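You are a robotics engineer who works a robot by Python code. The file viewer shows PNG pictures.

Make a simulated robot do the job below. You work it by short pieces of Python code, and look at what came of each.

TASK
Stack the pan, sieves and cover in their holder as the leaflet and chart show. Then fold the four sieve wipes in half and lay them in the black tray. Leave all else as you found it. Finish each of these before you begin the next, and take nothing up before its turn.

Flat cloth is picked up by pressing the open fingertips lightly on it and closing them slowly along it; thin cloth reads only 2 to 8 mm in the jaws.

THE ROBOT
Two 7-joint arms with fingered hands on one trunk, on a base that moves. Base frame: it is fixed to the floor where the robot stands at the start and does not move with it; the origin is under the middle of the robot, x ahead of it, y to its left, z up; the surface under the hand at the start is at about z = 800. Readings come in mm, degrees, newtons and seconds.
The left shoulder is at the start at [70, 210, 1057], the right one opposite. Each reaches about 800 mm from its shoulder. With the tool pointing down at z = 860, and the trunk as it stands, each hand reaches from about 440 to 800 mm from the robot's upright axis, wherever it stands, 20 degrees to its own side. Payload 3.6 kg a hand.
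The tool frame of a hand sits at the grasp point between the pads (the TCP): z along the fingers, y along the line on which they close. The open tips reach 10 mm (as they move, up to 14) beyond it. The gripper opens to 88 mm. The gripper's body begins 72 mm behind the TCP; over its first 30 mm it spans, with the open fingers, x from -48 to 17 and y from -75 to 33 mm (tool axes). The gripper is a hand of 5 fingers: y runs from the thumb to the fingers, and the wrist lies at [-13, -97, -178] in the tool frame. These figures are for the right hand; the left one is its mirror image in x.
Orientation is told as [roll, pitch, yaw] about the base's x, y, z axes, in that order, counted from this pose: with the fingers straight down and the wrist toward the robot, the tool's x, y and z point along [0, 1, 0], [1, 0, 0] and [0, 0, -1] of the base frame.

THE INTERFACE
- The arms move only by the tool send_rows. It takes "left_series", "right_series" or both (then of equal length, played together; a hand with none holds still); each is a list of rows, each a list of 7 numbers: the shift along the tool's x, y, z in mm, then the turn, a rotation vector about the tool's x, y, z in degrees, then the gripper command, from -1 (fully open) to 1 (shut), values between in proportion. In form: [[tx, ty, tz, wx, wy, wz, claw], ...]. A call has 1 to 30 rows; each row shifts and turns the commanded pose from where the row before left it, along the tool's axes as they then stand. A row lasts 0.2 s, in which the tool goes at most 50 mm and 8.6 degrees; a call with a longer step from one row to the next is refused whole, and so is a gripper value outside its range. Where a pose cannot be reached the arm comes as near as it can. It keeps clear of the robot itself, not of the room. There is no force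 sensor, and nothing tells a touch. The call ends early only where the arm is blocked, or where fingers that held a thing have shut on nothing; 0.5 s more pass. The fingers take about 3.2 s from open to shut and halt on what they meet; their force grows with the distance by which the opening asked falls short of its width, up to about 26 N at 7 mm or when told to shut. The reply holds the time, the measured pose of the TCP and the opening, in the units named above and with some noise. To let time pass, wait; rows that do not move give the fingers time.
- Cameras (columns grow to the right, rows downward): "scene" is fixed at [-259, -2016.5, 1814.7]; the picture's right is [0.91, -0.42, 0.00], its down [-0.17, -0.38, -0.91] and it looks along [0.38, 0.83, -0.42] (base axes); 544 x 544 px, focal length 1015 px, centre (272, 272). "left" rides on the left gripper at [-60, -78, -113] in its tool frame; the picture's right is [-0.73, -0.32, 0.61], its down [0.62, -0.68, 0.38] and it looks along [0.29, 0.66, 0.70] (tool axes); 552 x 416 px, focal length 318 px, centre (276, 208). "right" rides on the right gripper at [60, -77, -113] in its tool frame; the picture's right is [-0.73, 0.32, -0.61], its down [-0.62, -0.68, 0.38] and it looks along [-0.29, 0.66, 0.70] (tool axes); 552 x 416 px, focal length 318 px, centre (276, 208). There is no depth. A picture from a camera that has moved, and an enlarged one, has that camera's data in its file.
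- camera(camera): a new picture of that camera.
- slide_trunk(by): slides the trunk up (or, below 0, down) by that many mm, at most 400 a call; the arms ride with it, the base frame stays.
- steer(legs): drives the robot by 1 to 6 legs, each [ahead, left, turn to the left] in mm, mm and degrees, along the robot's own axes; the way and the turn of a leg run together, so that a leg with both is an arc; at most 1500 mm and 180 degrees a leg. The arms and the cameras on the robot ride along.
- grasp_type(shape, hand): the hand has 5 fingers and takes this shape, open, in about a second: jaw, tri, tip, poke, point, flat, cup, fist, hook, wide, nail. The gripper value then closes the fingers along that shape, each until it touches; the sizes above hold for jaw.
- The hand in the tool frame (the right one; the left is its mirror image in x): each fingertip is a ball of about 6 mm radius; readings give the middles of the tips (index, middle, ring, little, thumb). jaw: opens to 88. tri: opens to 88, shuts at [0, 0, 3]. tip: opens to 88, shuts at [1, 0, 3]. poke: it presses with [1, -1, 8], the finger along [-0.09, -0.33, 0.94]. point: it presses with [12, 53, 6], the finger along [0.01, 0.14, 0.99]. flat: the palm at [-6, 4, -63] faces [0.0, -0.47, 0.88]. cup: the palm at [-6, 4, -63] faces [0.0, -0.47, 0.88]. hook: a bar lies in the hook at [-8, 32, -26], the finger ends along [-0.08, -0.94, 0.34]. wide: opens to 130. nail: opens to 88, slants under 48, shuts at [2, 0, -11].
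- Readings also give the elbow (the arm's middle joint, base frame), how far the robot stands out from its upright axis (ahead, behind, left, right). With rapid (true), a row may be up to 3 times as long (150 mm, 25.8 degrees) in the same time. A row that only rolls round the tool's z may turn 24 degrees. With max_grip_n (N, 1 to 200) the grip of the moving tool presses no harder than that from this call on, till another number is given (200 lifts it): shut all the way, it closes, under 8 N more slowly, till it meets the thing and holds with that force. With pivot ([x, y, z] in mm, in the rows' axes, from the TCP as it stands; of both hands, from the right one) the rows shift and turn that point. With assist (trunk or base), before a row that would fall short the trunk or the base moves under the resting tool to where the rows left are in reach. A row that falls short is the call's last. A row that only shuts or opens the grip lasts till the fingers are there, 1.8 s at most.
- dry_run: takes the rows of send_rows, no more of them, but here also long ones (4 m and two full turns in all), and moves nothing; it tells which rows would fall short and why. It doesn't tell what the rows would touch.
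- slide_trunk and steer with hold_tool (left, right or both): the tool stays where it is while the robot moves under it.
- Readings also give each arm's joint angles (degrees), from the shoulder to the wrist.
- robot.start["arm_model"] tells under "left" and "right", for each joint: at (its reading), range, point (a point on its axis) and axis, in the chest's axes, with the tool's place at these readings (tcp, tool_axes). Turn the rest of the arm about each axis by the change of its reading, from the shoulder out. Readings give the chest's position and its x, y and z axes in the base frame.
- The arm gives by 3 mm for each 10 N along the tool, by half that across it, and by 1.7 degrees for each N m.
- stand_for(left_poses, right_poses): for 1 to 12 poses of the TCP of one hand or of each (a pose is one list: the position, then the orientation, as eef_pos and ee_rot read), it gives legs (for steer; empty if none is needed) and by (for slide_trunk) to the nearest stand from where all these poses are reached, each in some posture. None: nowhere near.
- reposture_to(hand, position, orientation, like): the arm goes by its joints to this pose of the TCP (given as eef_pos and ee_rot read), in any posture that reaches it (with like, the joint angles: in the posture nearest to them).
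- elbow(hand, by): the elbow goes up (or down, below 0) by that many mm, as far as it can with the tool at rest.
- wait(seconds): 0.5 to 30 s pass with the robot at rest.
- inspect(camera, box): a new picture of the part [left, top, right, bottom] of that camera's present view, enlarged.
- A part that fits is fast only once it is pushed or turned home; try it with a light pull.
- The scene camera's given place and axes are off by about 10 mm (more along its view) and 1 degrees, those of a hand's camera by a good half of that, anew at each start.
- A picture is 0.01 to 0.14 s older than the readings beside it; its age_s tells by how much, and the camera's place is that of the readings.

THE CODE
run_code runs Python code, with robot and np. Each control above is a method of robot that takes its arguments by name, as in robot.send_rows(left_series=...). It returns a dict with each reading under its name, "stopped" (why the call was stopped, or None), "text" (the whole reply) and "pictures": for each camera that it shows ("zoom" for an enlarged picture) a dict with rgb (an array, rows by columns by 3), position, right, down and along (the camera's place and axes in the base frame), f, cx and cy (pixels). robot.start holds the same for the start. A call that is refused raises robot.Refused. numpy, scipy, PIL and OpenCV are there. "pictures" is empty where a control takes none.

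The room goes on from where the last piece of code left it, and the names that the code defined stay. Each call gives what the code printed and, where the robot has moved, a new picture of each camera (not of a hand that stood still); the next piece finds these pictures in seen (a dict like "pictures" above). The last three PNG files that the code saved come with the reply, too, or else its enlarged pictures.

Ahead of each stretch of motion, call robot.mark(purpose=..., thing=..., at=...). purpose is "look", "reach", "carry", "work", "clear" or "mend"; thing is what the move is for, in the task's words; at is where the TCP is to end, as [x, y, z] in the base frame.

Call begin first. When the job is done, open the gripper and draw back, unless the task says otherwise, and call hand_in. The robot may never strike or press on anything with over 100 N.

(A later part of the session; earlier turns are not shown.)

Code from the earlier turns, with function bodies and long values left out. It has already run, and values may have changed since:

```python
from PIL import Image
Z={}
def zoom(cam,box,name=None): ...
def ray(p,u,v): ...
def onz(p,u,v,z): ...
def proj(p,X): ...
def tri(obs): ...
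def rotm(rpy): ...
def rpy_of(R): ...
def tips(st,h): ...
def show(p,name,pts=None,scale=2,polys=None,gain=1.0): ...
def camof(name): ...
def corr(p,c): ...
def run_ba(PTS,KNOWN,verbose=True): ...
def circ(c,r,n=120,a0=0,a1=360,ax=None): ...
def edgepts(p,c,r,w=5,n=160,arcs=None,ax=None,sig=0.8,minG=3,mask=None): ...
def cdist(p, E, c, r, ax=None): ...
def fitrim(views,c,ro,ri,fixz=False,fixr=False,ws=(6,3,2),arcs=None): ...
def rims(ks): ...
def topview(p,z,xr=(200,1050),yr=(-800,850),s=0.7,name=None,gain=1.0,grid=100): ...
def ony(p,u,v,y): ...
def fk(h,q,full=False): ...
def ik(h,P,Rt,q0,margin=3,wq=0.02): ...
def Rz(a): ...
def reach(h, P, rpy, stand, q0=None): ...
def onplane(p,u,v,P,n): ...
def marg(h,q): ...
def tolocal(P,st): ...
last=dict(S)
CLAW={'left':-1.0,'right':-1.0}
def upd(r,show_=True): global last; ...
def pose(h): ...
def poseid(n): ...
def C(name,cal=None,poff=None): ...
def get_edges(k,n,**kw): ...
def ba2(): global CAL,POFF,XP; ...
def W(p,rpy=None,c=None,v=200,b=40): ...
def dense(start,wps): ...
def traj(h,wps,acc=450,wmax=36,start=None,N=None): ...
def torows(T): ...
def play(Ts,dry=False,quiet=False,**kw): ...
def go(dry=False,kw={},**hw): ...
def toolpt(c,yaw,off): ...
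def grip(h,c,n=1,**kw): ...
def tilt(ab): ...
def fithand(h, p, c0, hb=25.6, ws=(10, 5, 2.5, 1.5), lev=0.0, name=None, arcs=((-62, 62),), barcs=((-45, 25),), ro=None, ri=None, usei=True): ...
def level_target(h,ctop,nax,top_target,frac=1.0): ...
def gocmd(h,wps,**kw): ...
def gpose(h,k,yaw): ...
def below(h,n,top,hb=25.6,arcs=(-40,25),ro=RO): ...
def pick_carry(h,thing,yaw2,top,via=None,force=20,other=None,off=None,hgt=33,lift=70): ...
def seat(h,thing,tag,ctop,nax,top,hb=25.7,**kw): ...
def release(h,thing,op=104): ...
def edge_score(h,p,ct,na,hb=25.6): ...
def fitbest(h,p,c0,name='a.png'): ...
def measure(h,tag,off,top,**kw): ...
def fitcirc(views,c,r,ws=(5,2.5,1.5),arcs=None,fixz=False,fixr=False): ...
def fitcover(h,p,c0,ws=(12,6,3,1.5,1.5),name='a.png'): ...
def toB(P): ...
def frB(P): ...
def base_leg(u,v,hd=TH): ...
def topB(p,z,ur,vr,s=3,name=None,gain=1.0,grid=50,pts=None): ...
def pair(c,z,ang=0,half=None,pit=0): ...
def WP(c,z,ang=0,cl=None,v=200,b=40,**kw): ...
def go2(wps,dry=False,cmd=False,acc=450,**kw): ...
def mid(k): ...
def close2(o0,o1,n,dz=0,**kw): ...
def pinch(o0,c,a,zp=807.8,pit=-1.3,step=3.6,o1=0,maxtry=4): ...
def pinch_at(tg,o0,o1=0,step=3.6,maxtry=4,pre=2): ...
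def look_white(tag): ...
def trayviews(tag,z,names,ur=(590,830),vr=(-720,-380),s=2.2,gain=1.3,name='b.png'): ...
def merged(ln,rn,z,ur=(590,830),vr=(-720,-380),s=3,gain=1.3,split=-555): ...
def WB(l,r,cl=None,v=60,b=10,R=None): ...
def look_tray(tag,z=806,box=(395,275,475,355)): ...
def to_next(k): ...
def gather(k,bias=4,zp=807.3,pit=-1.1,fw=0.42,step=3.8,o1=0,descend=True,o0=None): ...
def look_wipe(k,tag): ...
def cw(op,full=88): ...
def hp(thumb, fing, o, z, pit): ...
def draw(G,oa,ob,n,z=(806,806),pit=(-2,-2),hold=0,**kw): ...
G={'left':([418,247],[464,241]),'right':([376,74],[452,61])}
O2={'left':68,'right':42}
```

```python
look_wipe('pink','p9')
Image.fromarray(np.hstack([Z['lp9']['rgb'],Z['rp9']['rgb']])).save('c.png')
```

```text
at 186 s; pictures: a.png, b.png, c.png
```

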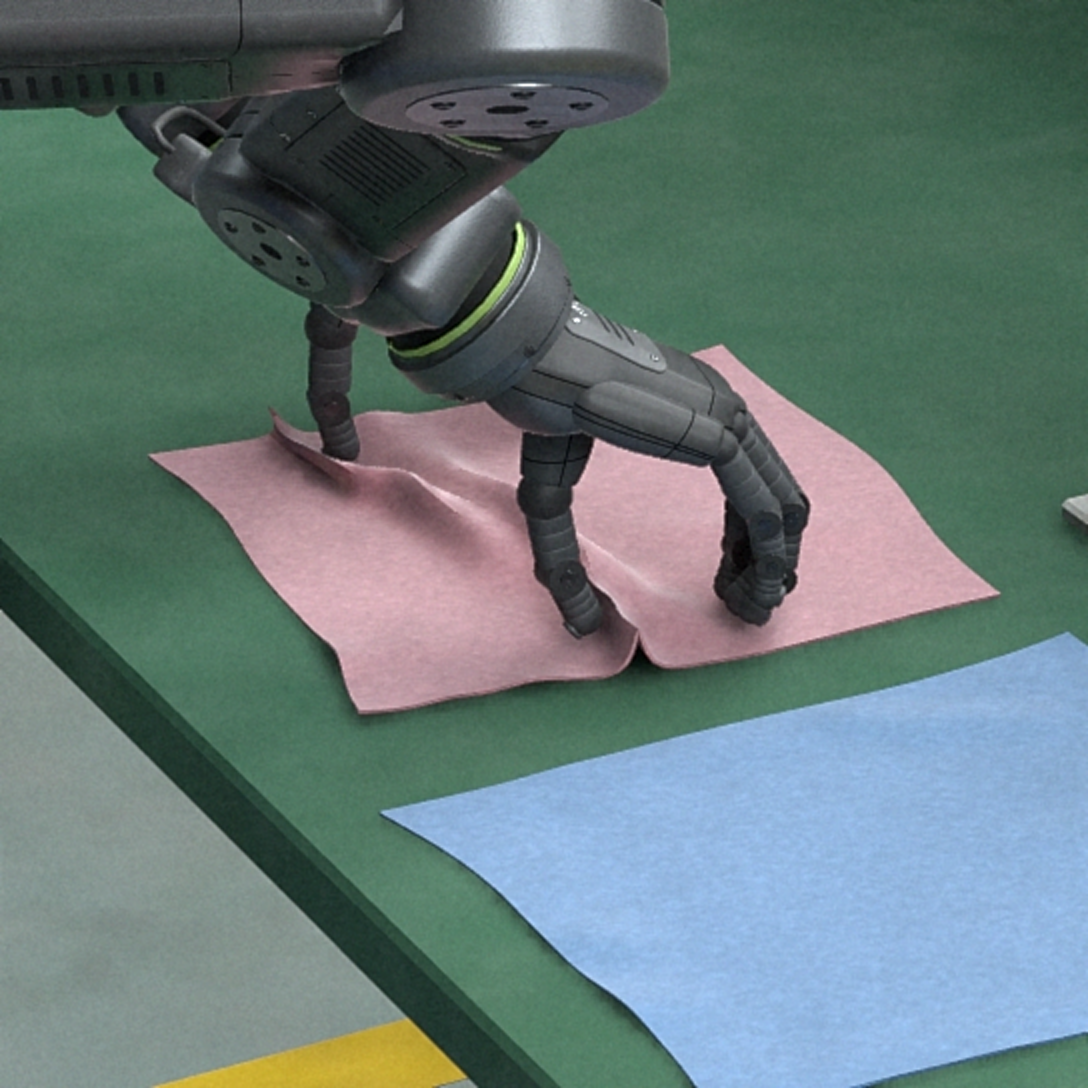

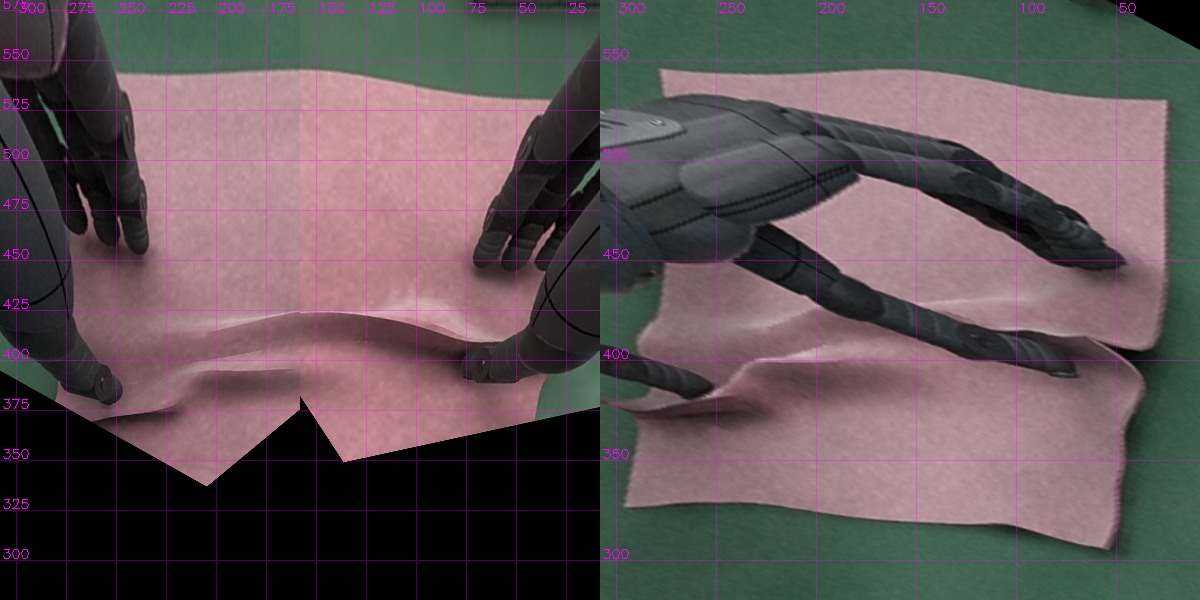

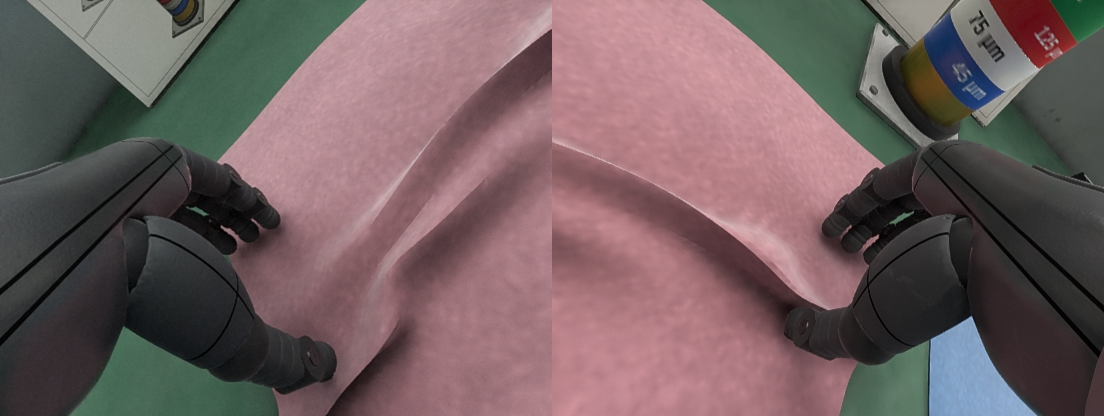

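```python
robot.mark(purpose='work',thing='pink sieve wipe',at=frB([442,155,809]).tolist())
O3={'left':22,'right':22}
r=draw(G,O2,O3,10,z=(807,806.5),max_grip_n=14)
look_wipe('pink','p10')
Image.fromarray(np.hstack([Z['lp10']['rgb'],Z['rp10']['rgb']])).save('c.png')
```

```text
t 188.3 stopped None
left 19.2 [447.6 243.5 808.1] [-0.3, -2.1, -1.5] [[-4.6, 12.1, 1.6], [9.1, 16.8, 1.9], [23.4, 14.2, 0.1], [36.4, 14.4, -9.9], [-1.5, -3.0, -1.0]] [459.1 465.5 444.4]
right 22.2 [435.6  64.3 807.9] [0.1, -1.7, -3.9] [[5.5, 8.4, 0.7], [-8.9, 13.8, 1.8], [-23.4, 14.4, -0.9], [-35.7, 15.1, -10.2], [2.3, -10.2, 0.1]] [444.8 447.7 426. ]
at 189 s; pictures: scene, right, left, a.png, b.png, c.png
```

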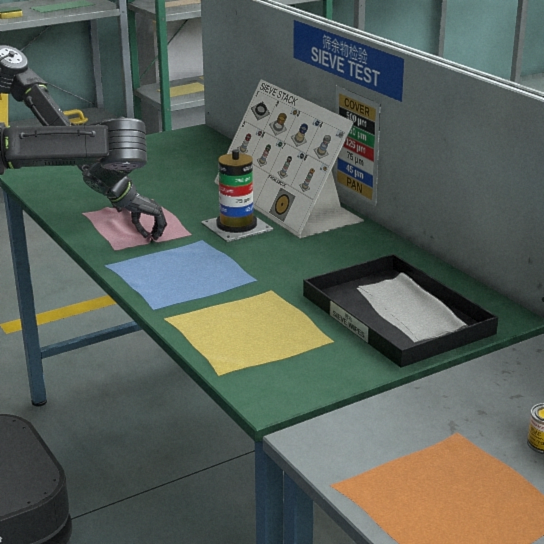

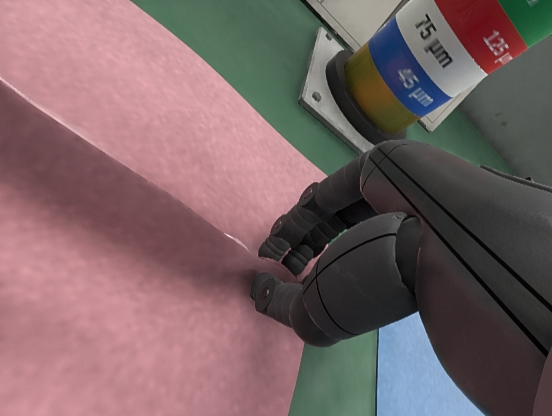

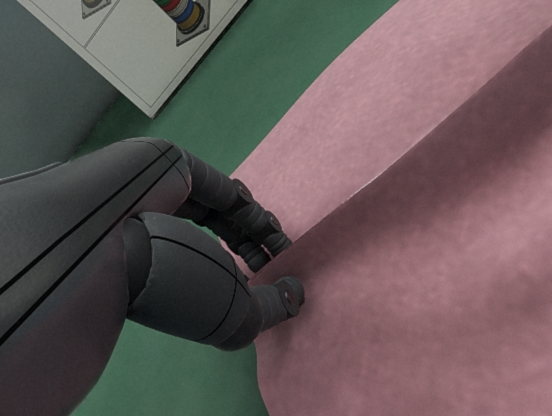

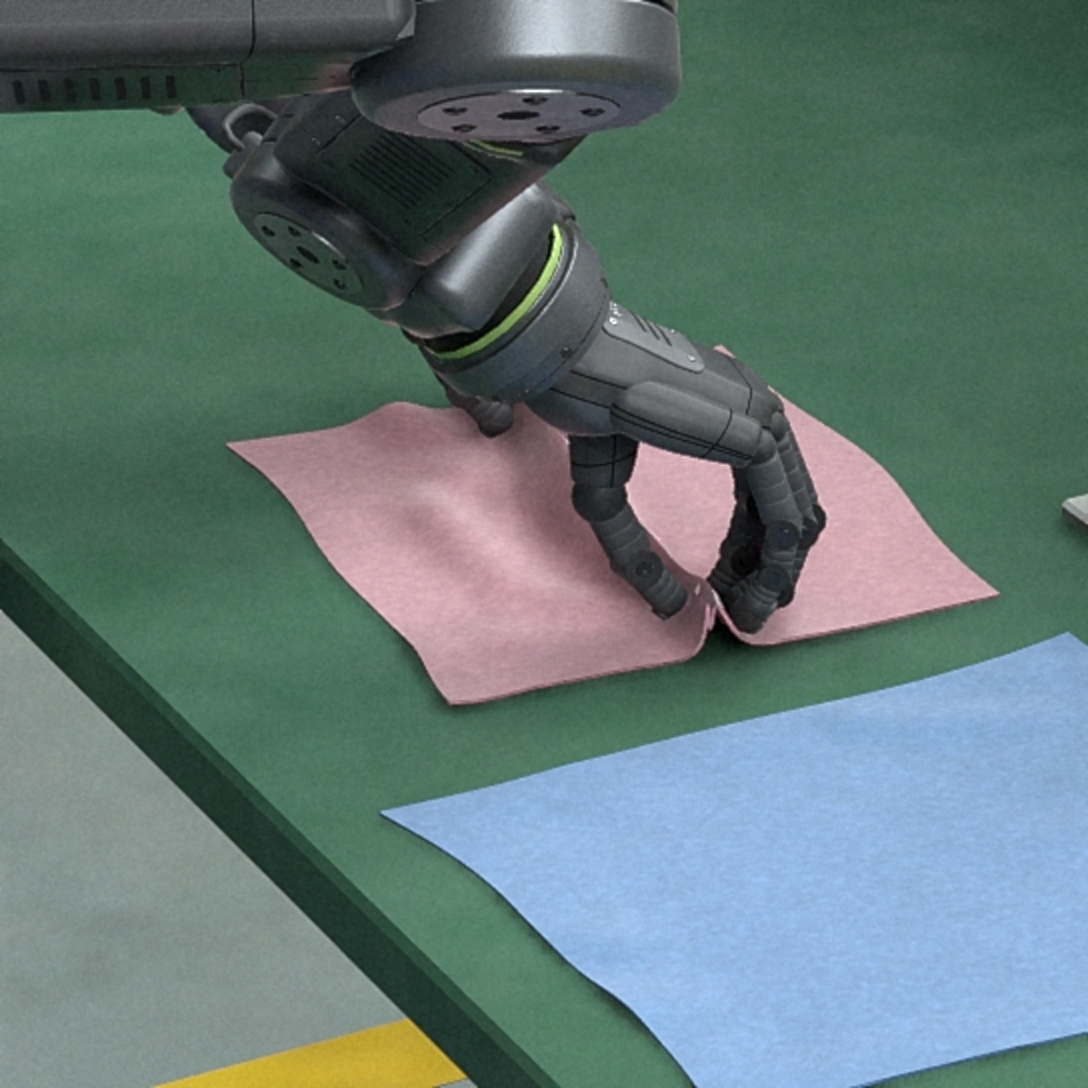

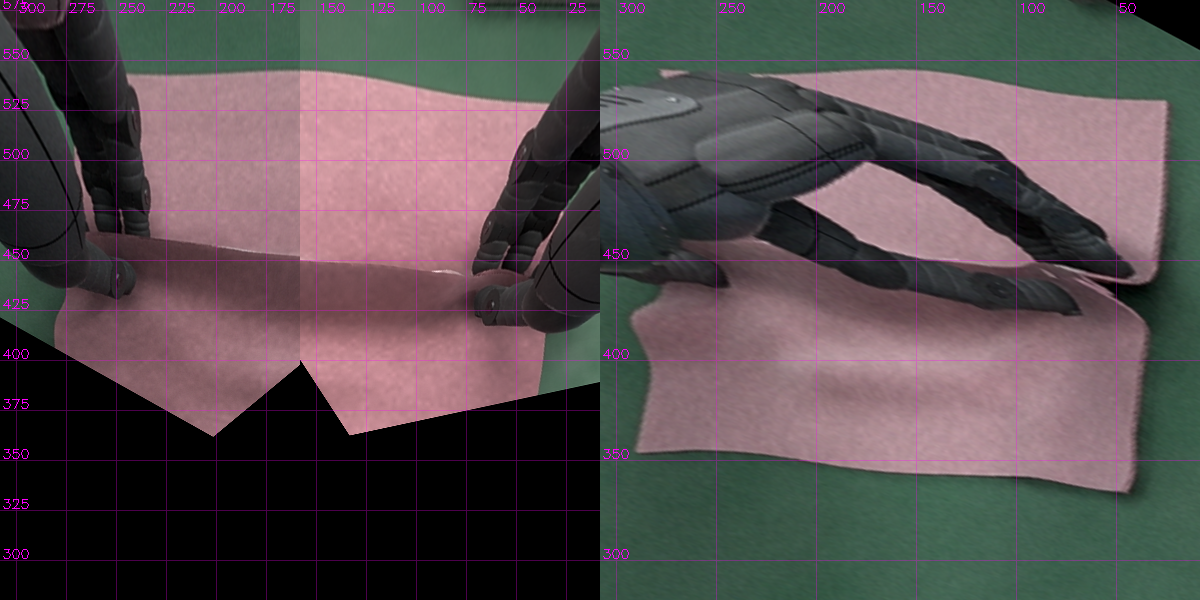

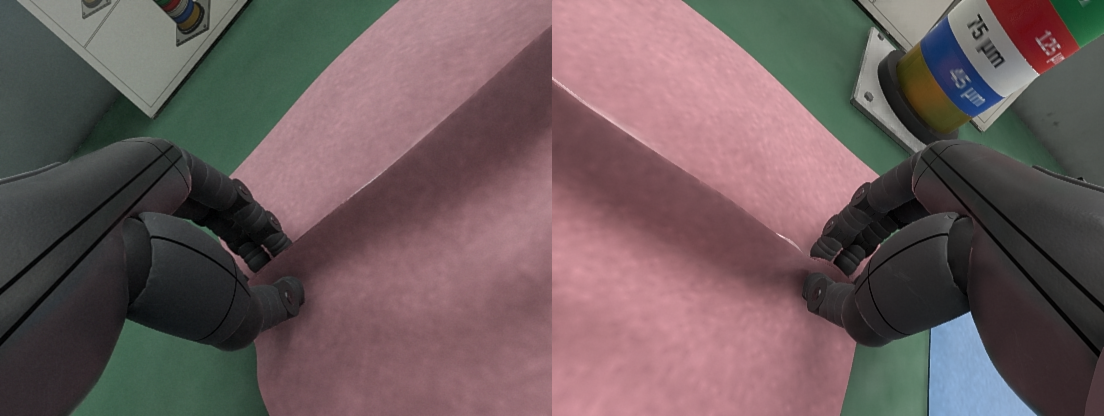

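```python
zoom('left',[220,200,340,320],'lz1');zoom('right',[212,200,332,320],'rz1');zoom('scene',[130,210,180,260],'sz1')
show(C('lz1'),'a.png',gain=1.6);show(C('rz1'),'b.png',gain=1.5);show(C('sz1'),'c.png',gain=1.4)
```

```text
at 189 s; pictures: a.png, b.png, c.png
```

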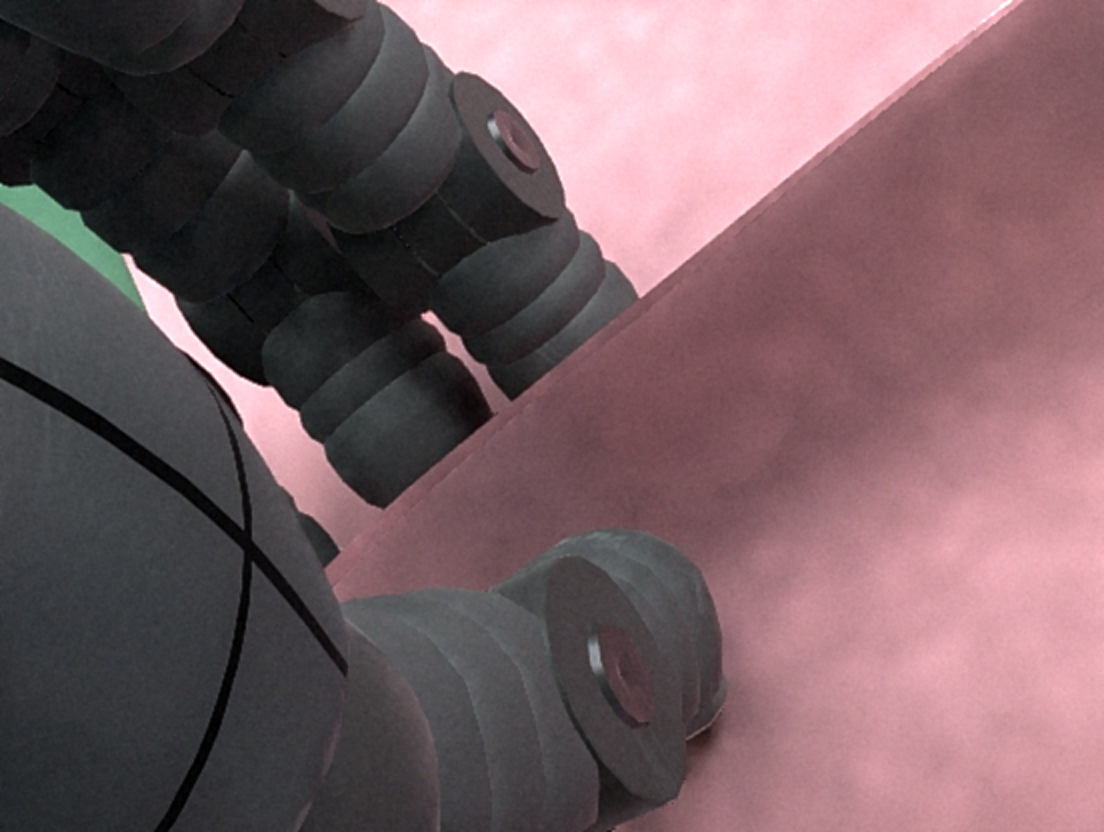

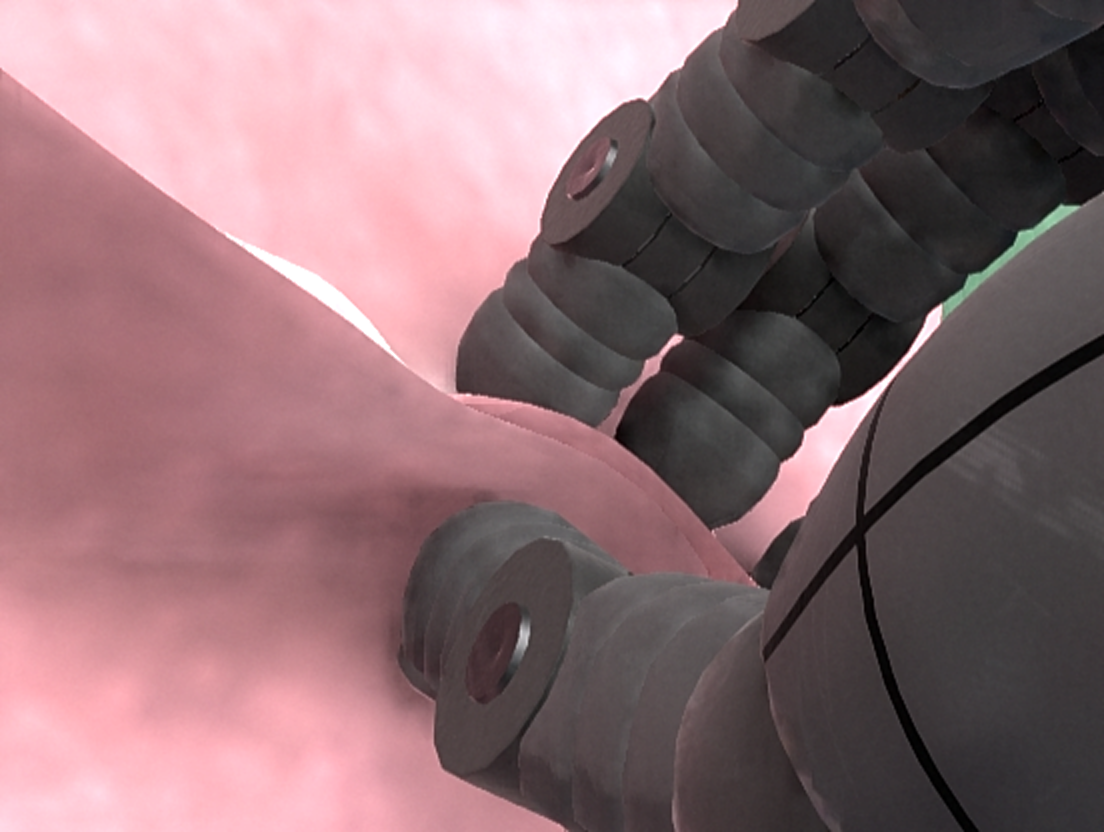

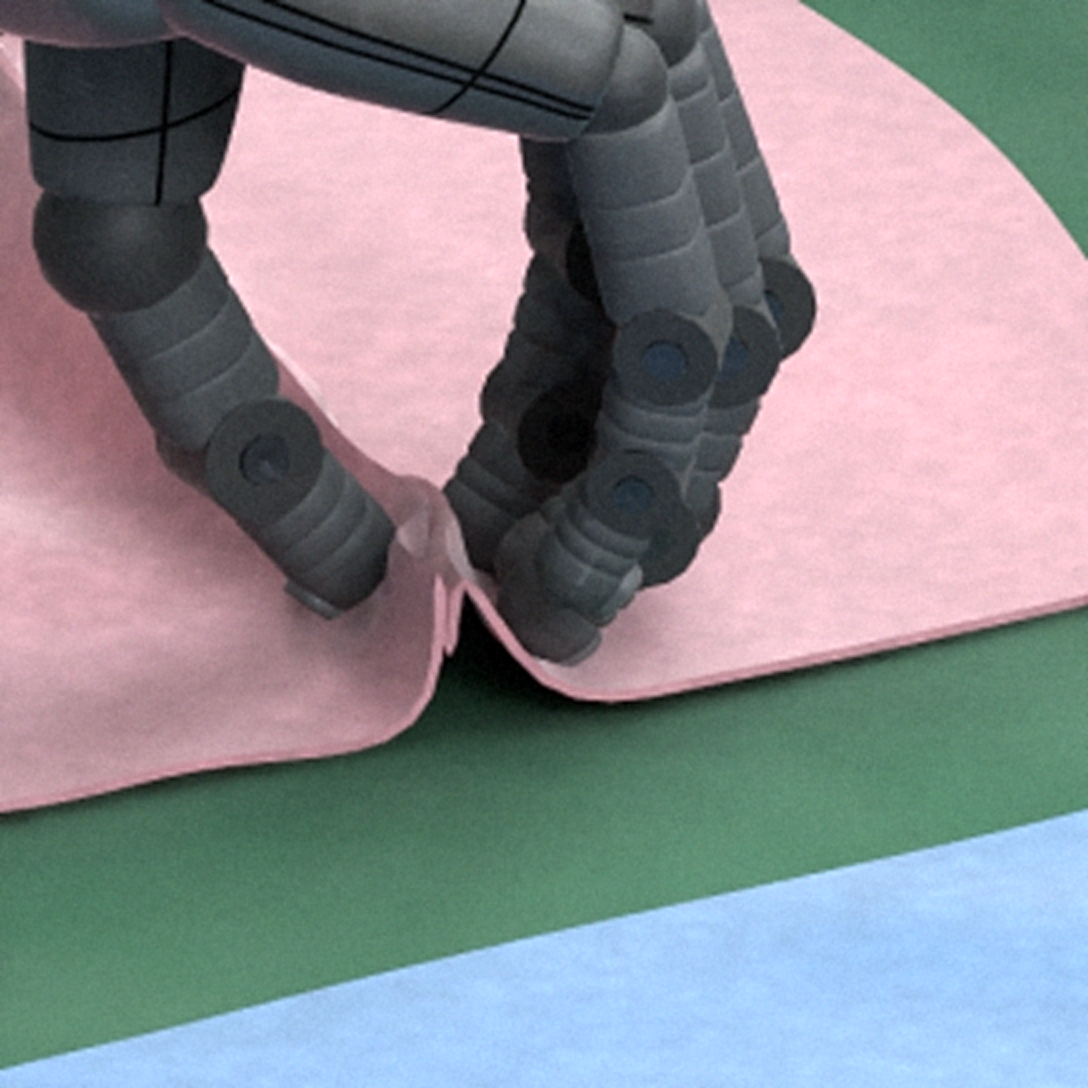

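```python
O4={'left':0,'right':0}
r=draw(G,O3,O4,7,z=(806.5,807.5),pit=(-2,-1),hold=2,max_grip_n=14)
look_wipe('pink','p11')
zoom('left',[220,200,340,320],'lz1');zoom('right',[212,200,332,320],'rz1');zoom('scene',[130,210,180,260],'sz1')
show(C('sz1'),'a.png',gain=1.4)
Image.fromarray(np.clip(np.hstack([Z['lz1']['rgb'][::2,::2],Z['rz1']['rgb'][::2,::2]])*1.5,0,255).astype(np.uint8)).save('c.png')
```

```text
t 191.3 stopped None
left 9.2 [456.8 242.5 808.8] [0.1, -1.2, -1.6] [[-5.4, 9.4, 1.8], [8.8, 10.1, 2.4], [23.1, 6.8, 0.0], [35.7, 9.0, -10.3], [-1.2, -2.5, 0.0]] [465.5 468.1 454.2]
right 4.4 [445.   63.6 809.4] [0.4, -1.4, -3.8] [[4.1, 7.8, 3.3], [-8.6, 7.0, 3.0], [-23.6, 3.5, 0.9], [-36.1, 5.0, -10.8], [0.6, -5.0, 0.8]] [453.5 450.5 440.2]
at 191 s; pictures: scene, right, left, b.png, a.png, c.png
```

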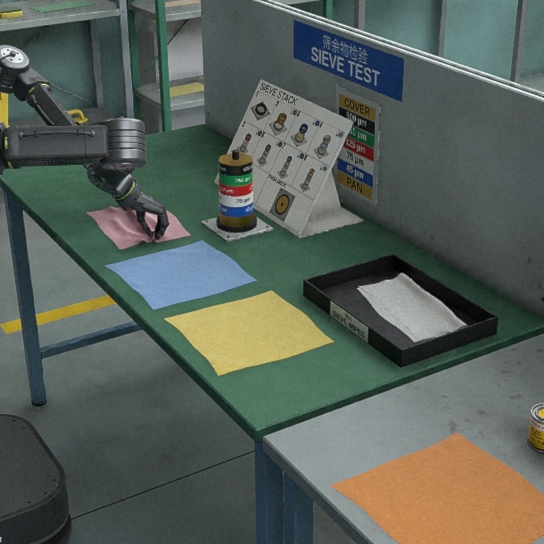

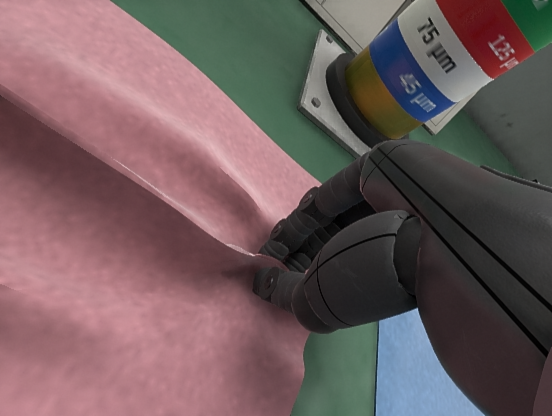

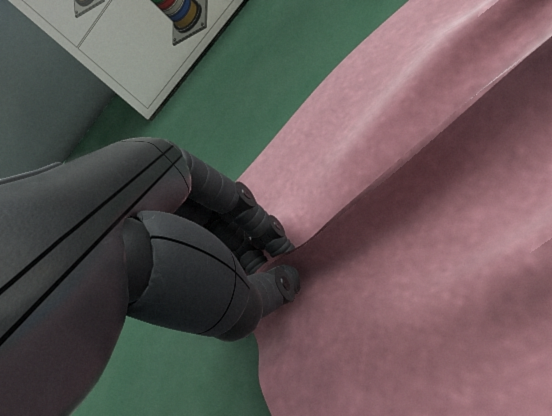

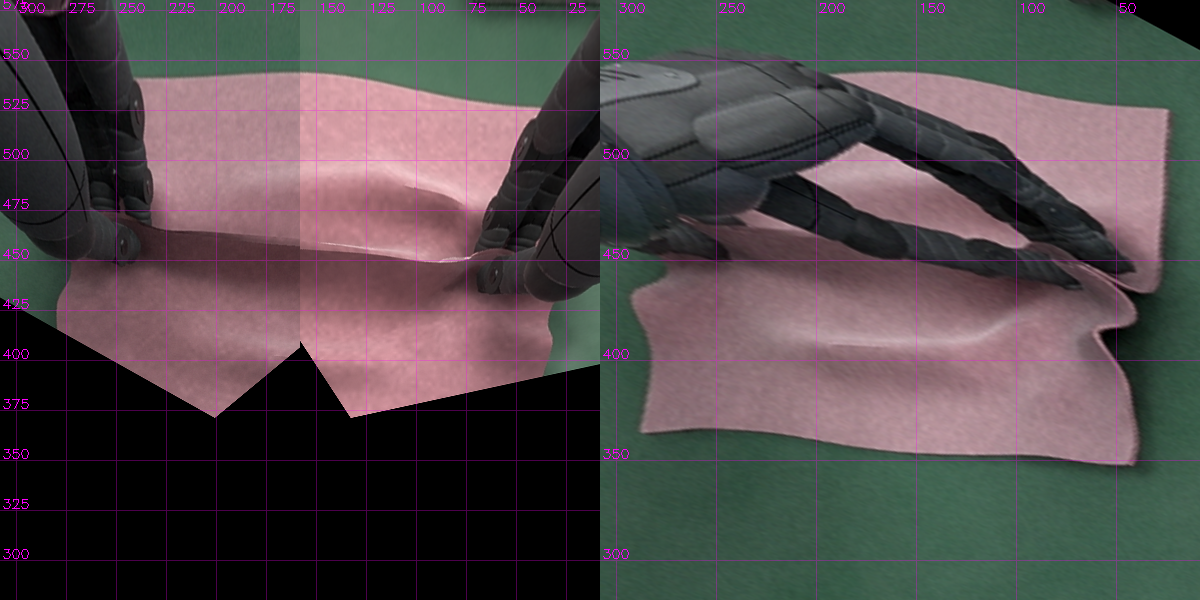

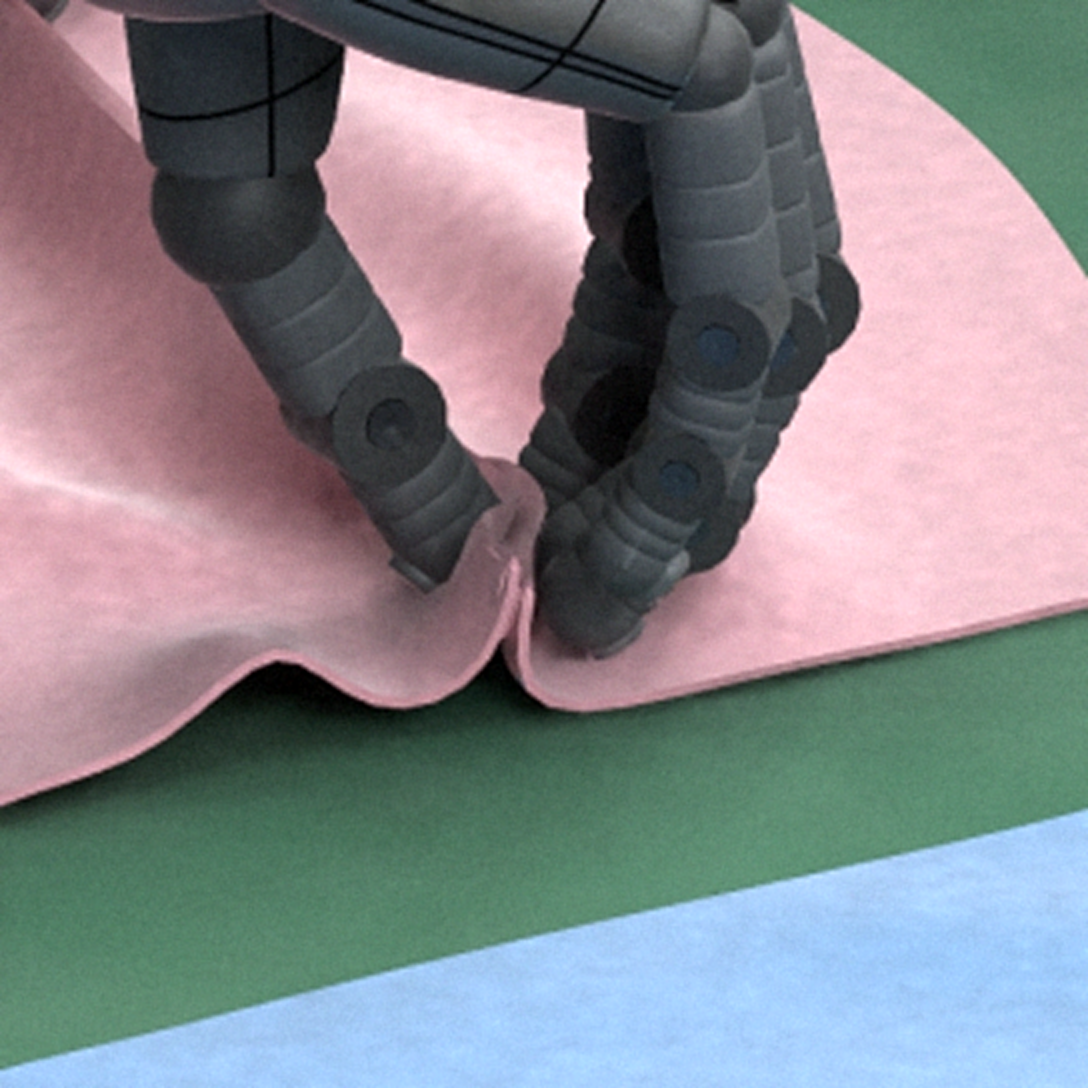

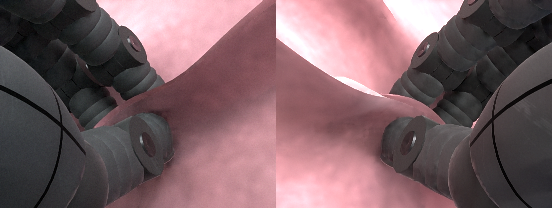

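```python
c=[451,153]
robot.mark(purpose='work',thing='pink sieve wipe',at=frB([451,153,965]).tolist())
r=go2([WP(c,850,0,1,70,10,half=90),WP(c,965,0,1,110,half=90.5)],cmd=True,acc=250)
zoom('scene',[60,120,240,300],'sp12');show(C('sp12'),'a.png',gain=1.3)
```

```text
t 194.1 stopped None
  left [423.1, 288.5, 965.3] [-0.1, 0.3, 6.0] w 8.8 q [110.2, 34.9, -113.0, 115.4, 61.7, -68.0, 89.0]
  right [442.3, 108.2, 964.6] [0.3, -0.3, 5.5] w 2.8 q [113.9, 35.0, -117.8, 116.2, 62.0, -64.7, 91.0]
  base [-86.9, 148.2, 6.0] chest [-83.3, 148.5, 1142.3]
at 195 s; pictures: scene, right, left, a.png
```

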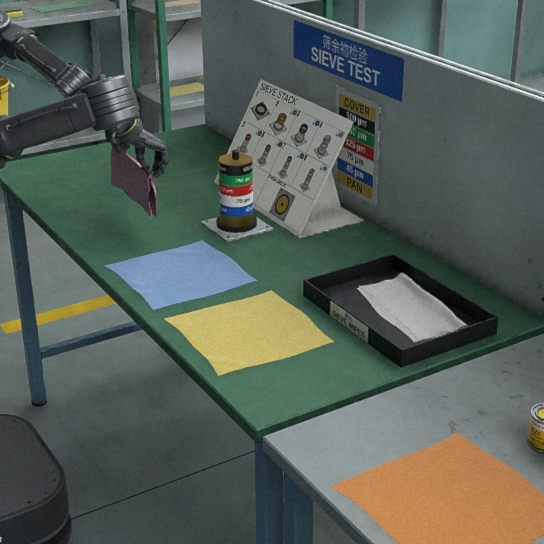

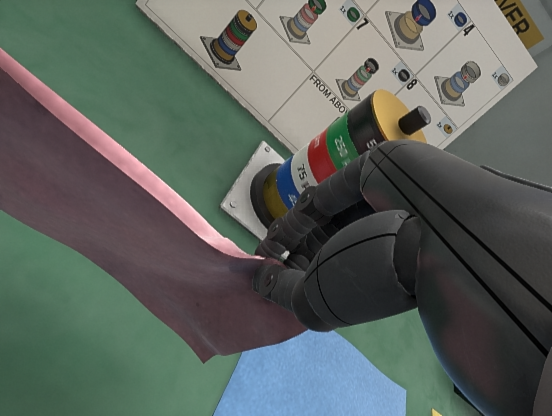

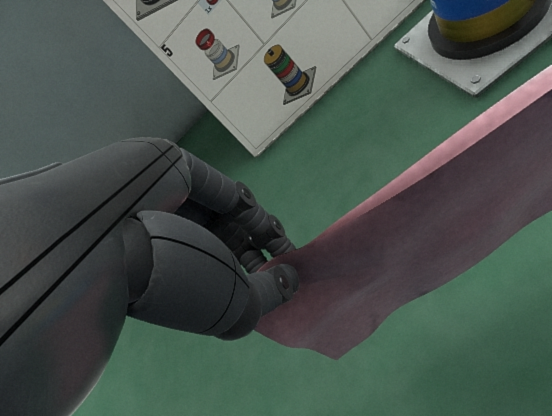

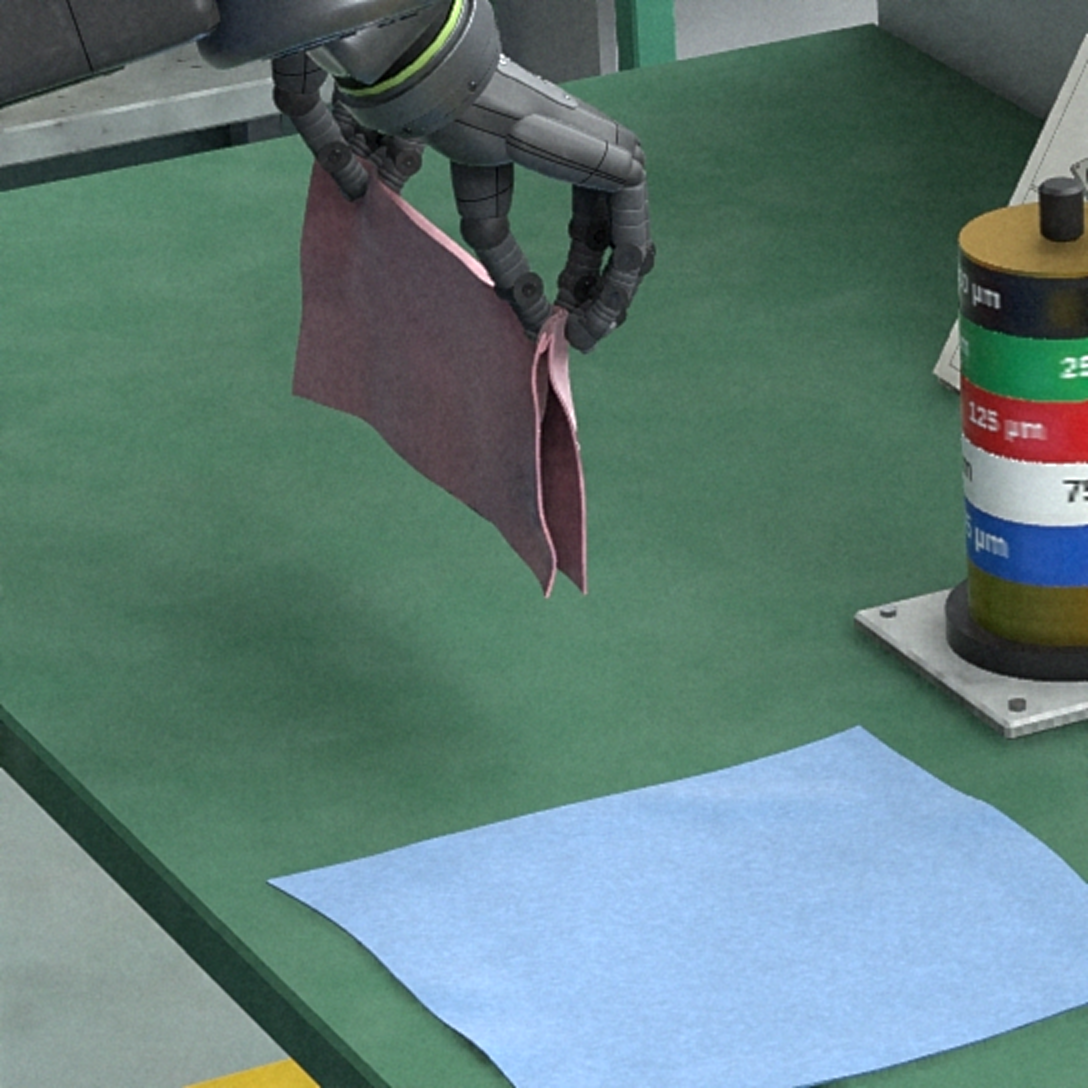

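```python
robot.mark(purpose='carry',thing='pink sieve wipe',at=frB([750,-550,828]).tolist())
lg=base_leg(35,-545);print(lg)
r=upd(robot.steer(legs=[lg]))
for h in('left','right'): print(h,toB(r[h+'_eef_pos']),r[h+'_width'])
for h in('left','right'): Z[h[0]+'p13']=robot.camera(camera=h)['pictures'][h]
zoom('scene',[250,170,510,430],'sp13');show(C('sp13'),'a.png',gain=1.4)
Image.fromarray(merged('lp13','rp13',806)).save('b.png')
```

```text
[105.6, -701.4, 0]
t 199.1 stopped None
  left [601.7, -400.1, 965.5] [0.2, 0.0, 6.1] w 8.8 q [110.2, 34.9, -113.1, 115.5, 61.5, -68.2, 89.2]
  right [621.3, -580.7, 964.8] [0.4, -0.3, 5.6] w 2.8 q [113.9, 35.0, -117.7, 116.3, 61.9, -64.7, 91.1]
  base [95.3, -539.5, 6.0] chest [95.7, -541.7, 1142.4]
left [ 557.4 -459.8  965.5] 8.8
right [ 558.3 -641.5  964.8] 2.8
at 200 s; pictures: scene, right, left, a.png, b.png
```

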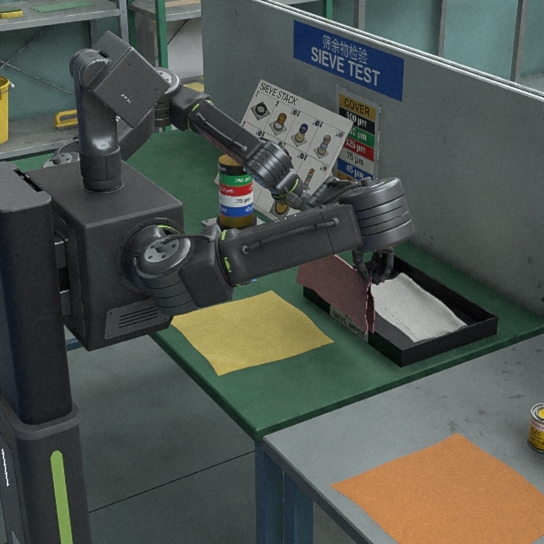

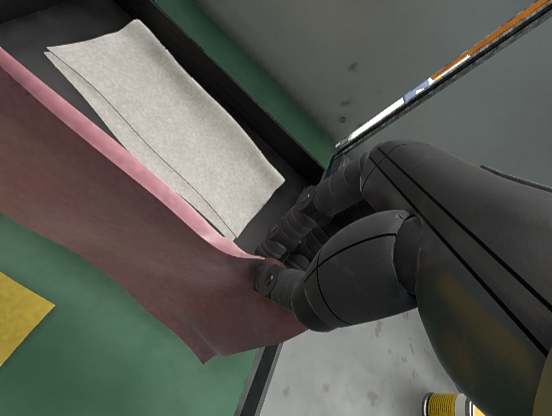

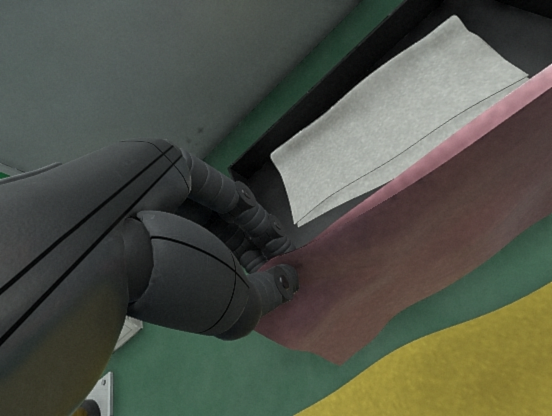

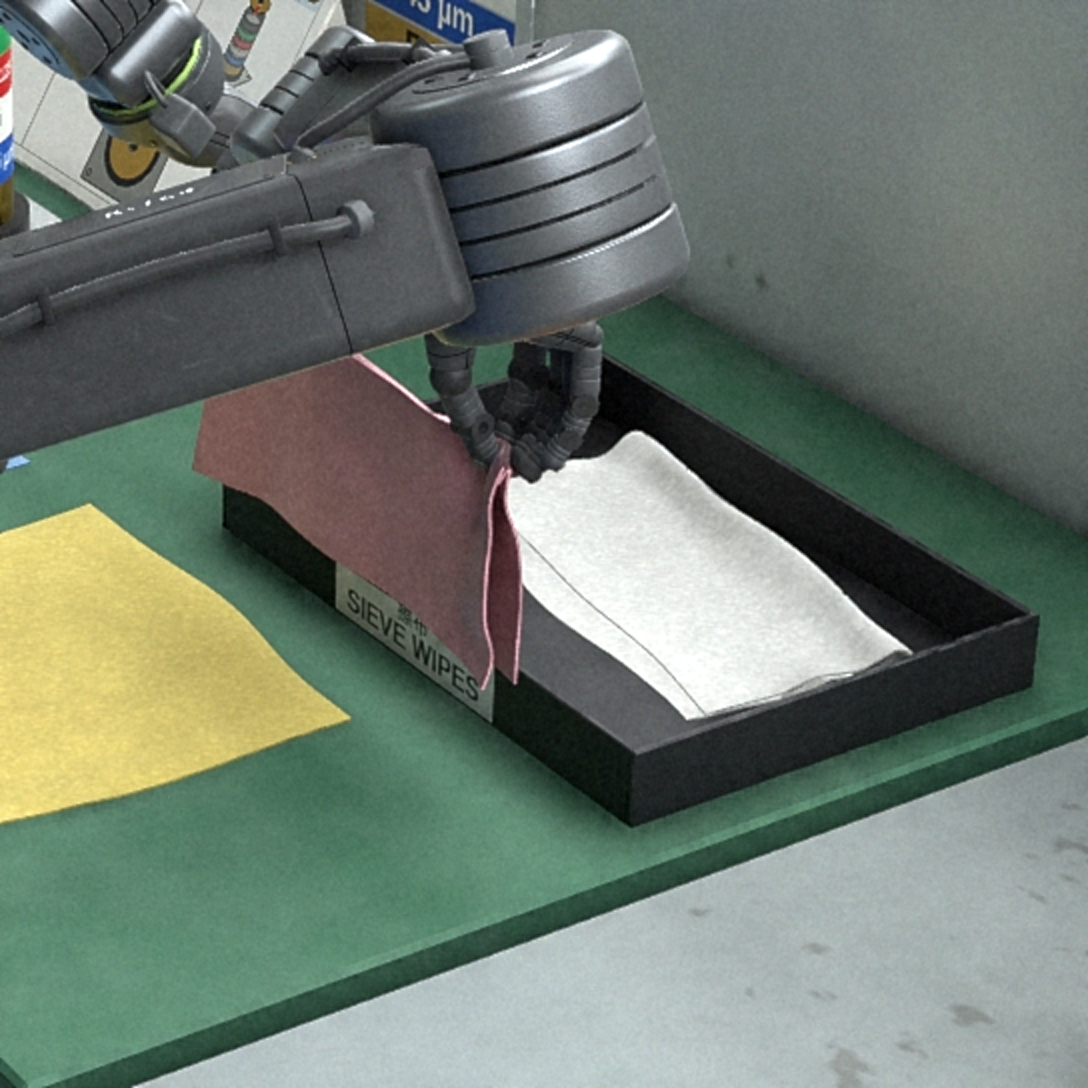

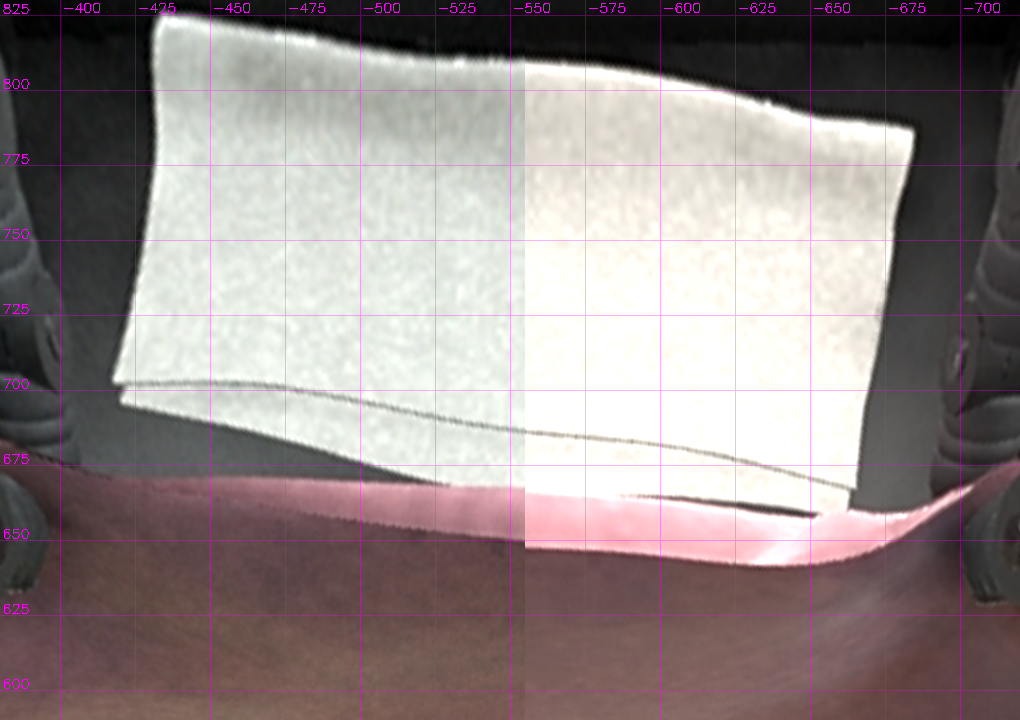

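```python
def T3(l):
    x=tri(l);return x
print(tri([(C('sp13'),483,689),(C('rp13'),205,362)]))
print(tri([(C('sp13'),192,468),(C('lp13'),339,360)]))
for l in ([(C('sp13'),483,689),(C('rp13'),205,362)],[(C('sp13'),192,468),(C('lp13'),339,360)]):
    x=tri(l);x=x[0] if isinstance(x,tuple) else x
    print(toB(x).round(1))
```

```text
(array([ 739.1, -763.2,  519. ]), array([41.1, 41.1]))
(array([ 717.1, -214.6,  468.9]), array([56.2, 56.2]))
[ 656.7 -835.1  519. ]
[ 691.3 -287.1  468.9]
at 200 s; pictures: none, as the robot has not moved
```

```python
def onB(cam,u,v,axis,val):
    p0=toB(onz(cam,u,v,900));p1=toB(onz(cam,u,v,800));t=(val-p0[axis])/(p1[axis]-p0[axis]);return (p0+t*(p1-p0)).round(1)
print(onB(C('sp13'),483,689,1,-675),onB(C('sp13'),515,685,1,-675),onB(C('sp13'),192,468,1,-425),onB(C('sp13'),503,445,1,-675))
for uu in (530,545,557): print(uu,onB(C('rp13'),205,362,0,uu),onB(C('lp13'),339,360,0,uu))
```

```text
[ 873.5 -675.   331.5] [ 921.4 -675.   316.1] [ 660.3 -425.   550.2] [ 864.4 -675.   646.2]
530 [ 530.  -662.4  879.9] [ 530.  -441.5  906.2]
545 [ 545.  -687.6  819.1] [ 545.  -417.3  850.6]
557 [ 557.  -707.7  770.4] [ 557.  -397.9  806.2]
at 200 s; pictures: none, as the robot has not moved
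```

```python
print(Z['sp13']['rgb'].shape)
for l in ([(C('sp13'),483/2,689/2),(C('rp13'),205,362)],[(C('sp13'),192/2,468/2),(C('lp13'),339,360)]):
    x,e=tri(l);print(toB(x).round(1),e)
print(onB(C('sp13'),483/2,689/2,1,-675),onB(C('sp13'),515/2,685/2,1,-675),onB(C('sp13'),192/2,468/2,1,-425),onB(C('sp13'),503/2,445/2,1,-665))
```

```text
(544, 544, 3)
[ 533.7 -669.   863.6] [0.3 0.3]
[ 539.6 -422.8  865.3] [1.7 1.7]
[ 528.7 -675.   867.9] [ 546.5 -675.   864.5] [ 536.2 -425.   867.3] [ 541.9 -665.   981.7]
at 200 s; pictures: none, as the robot has not moved
```

```python
VT=-553
robot.mark(purpose='carry',thing='pink sieve wipe',at=frB([718,VT,826]).tolist())
kw=dict(half=90.5)
wps=[WP([632,VT],957,0,1,130,25,**kw),WP([645,VT],905,0,1,80,15,**kw),WP([677,VT],869,0,1,70,15,**kw),WP([705,VT],841,0,1,60,10,**kw),WP([718,VT],826,0,1,50,**kw)]
go2(wps,dry=True,cmd=True,acc=250)
r=go2(wps,cmd=True,acc=250)
look_tray('p14')
```

```text
dry 42 left hand would fall short: row 7, 8, 9, 10, 11, 12, 13, 14, 15, 16, 17, 18, 19, 20, 21 (row 7: joint 2 at its end (1 is at the shoulder); short by 33.0 mm and 0.0 degrees; no clear posture reaches the last pose from here; it does with the base 424.0 mm ahead and -424.0 to the left; with assist the robot looks for a place from which the rows are in reach)
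right hand would fall short: row 11, 12, 13, 14, 15, 16, 17, 18, 19, 20, 21 (row 11: the arm is stretched; short by 44.0 mm and 0.0 degrees; no clear posture reaches the last pose from here; it does with the base 318.0 mm ahead and -318.0 to the left; with assist the robot looks for a place from which the rows are in reach)
left fingertips at the last pose, as now bent (base frame): [[953.0, -1078.0, 821.0], [952.0, -1063.0, 822.0], [947.0, -1049.0, 824.0], [948.0, -1036.0, 834.0], [941.0, -1074.0, 824.0]]
right fingertips at the last pose, as now bent (base frame): [[963.0, -1249.0, 820.0], [963.0, -1264.0, 820.0], [960.0, -1279.0, 822.0], [963.0, -1291.0, 832.0], [952.0, -1255.0, 822.0]]
t 204.0 stopped None
  left [705.0, -678.7, 956.8] [-0.1, 0.2, 5.9] w 8.6 q [88.6, -23.3, -88.5, 40.6, 53.6, -74.7, 68.4]
  right [729.5, -864.5, 945.0] [0.5, -0.2, 5.7] w 2.8 q [110.6, 64.2, -121.4, 88.6, 81.0, -43.6, 30.9]
  base [95.2, -539.1, 6.0] chest [96.2, -542.8, 1142.1]
at 204 s; pictures: scene, right, left, a.png, b.png, c.png
```

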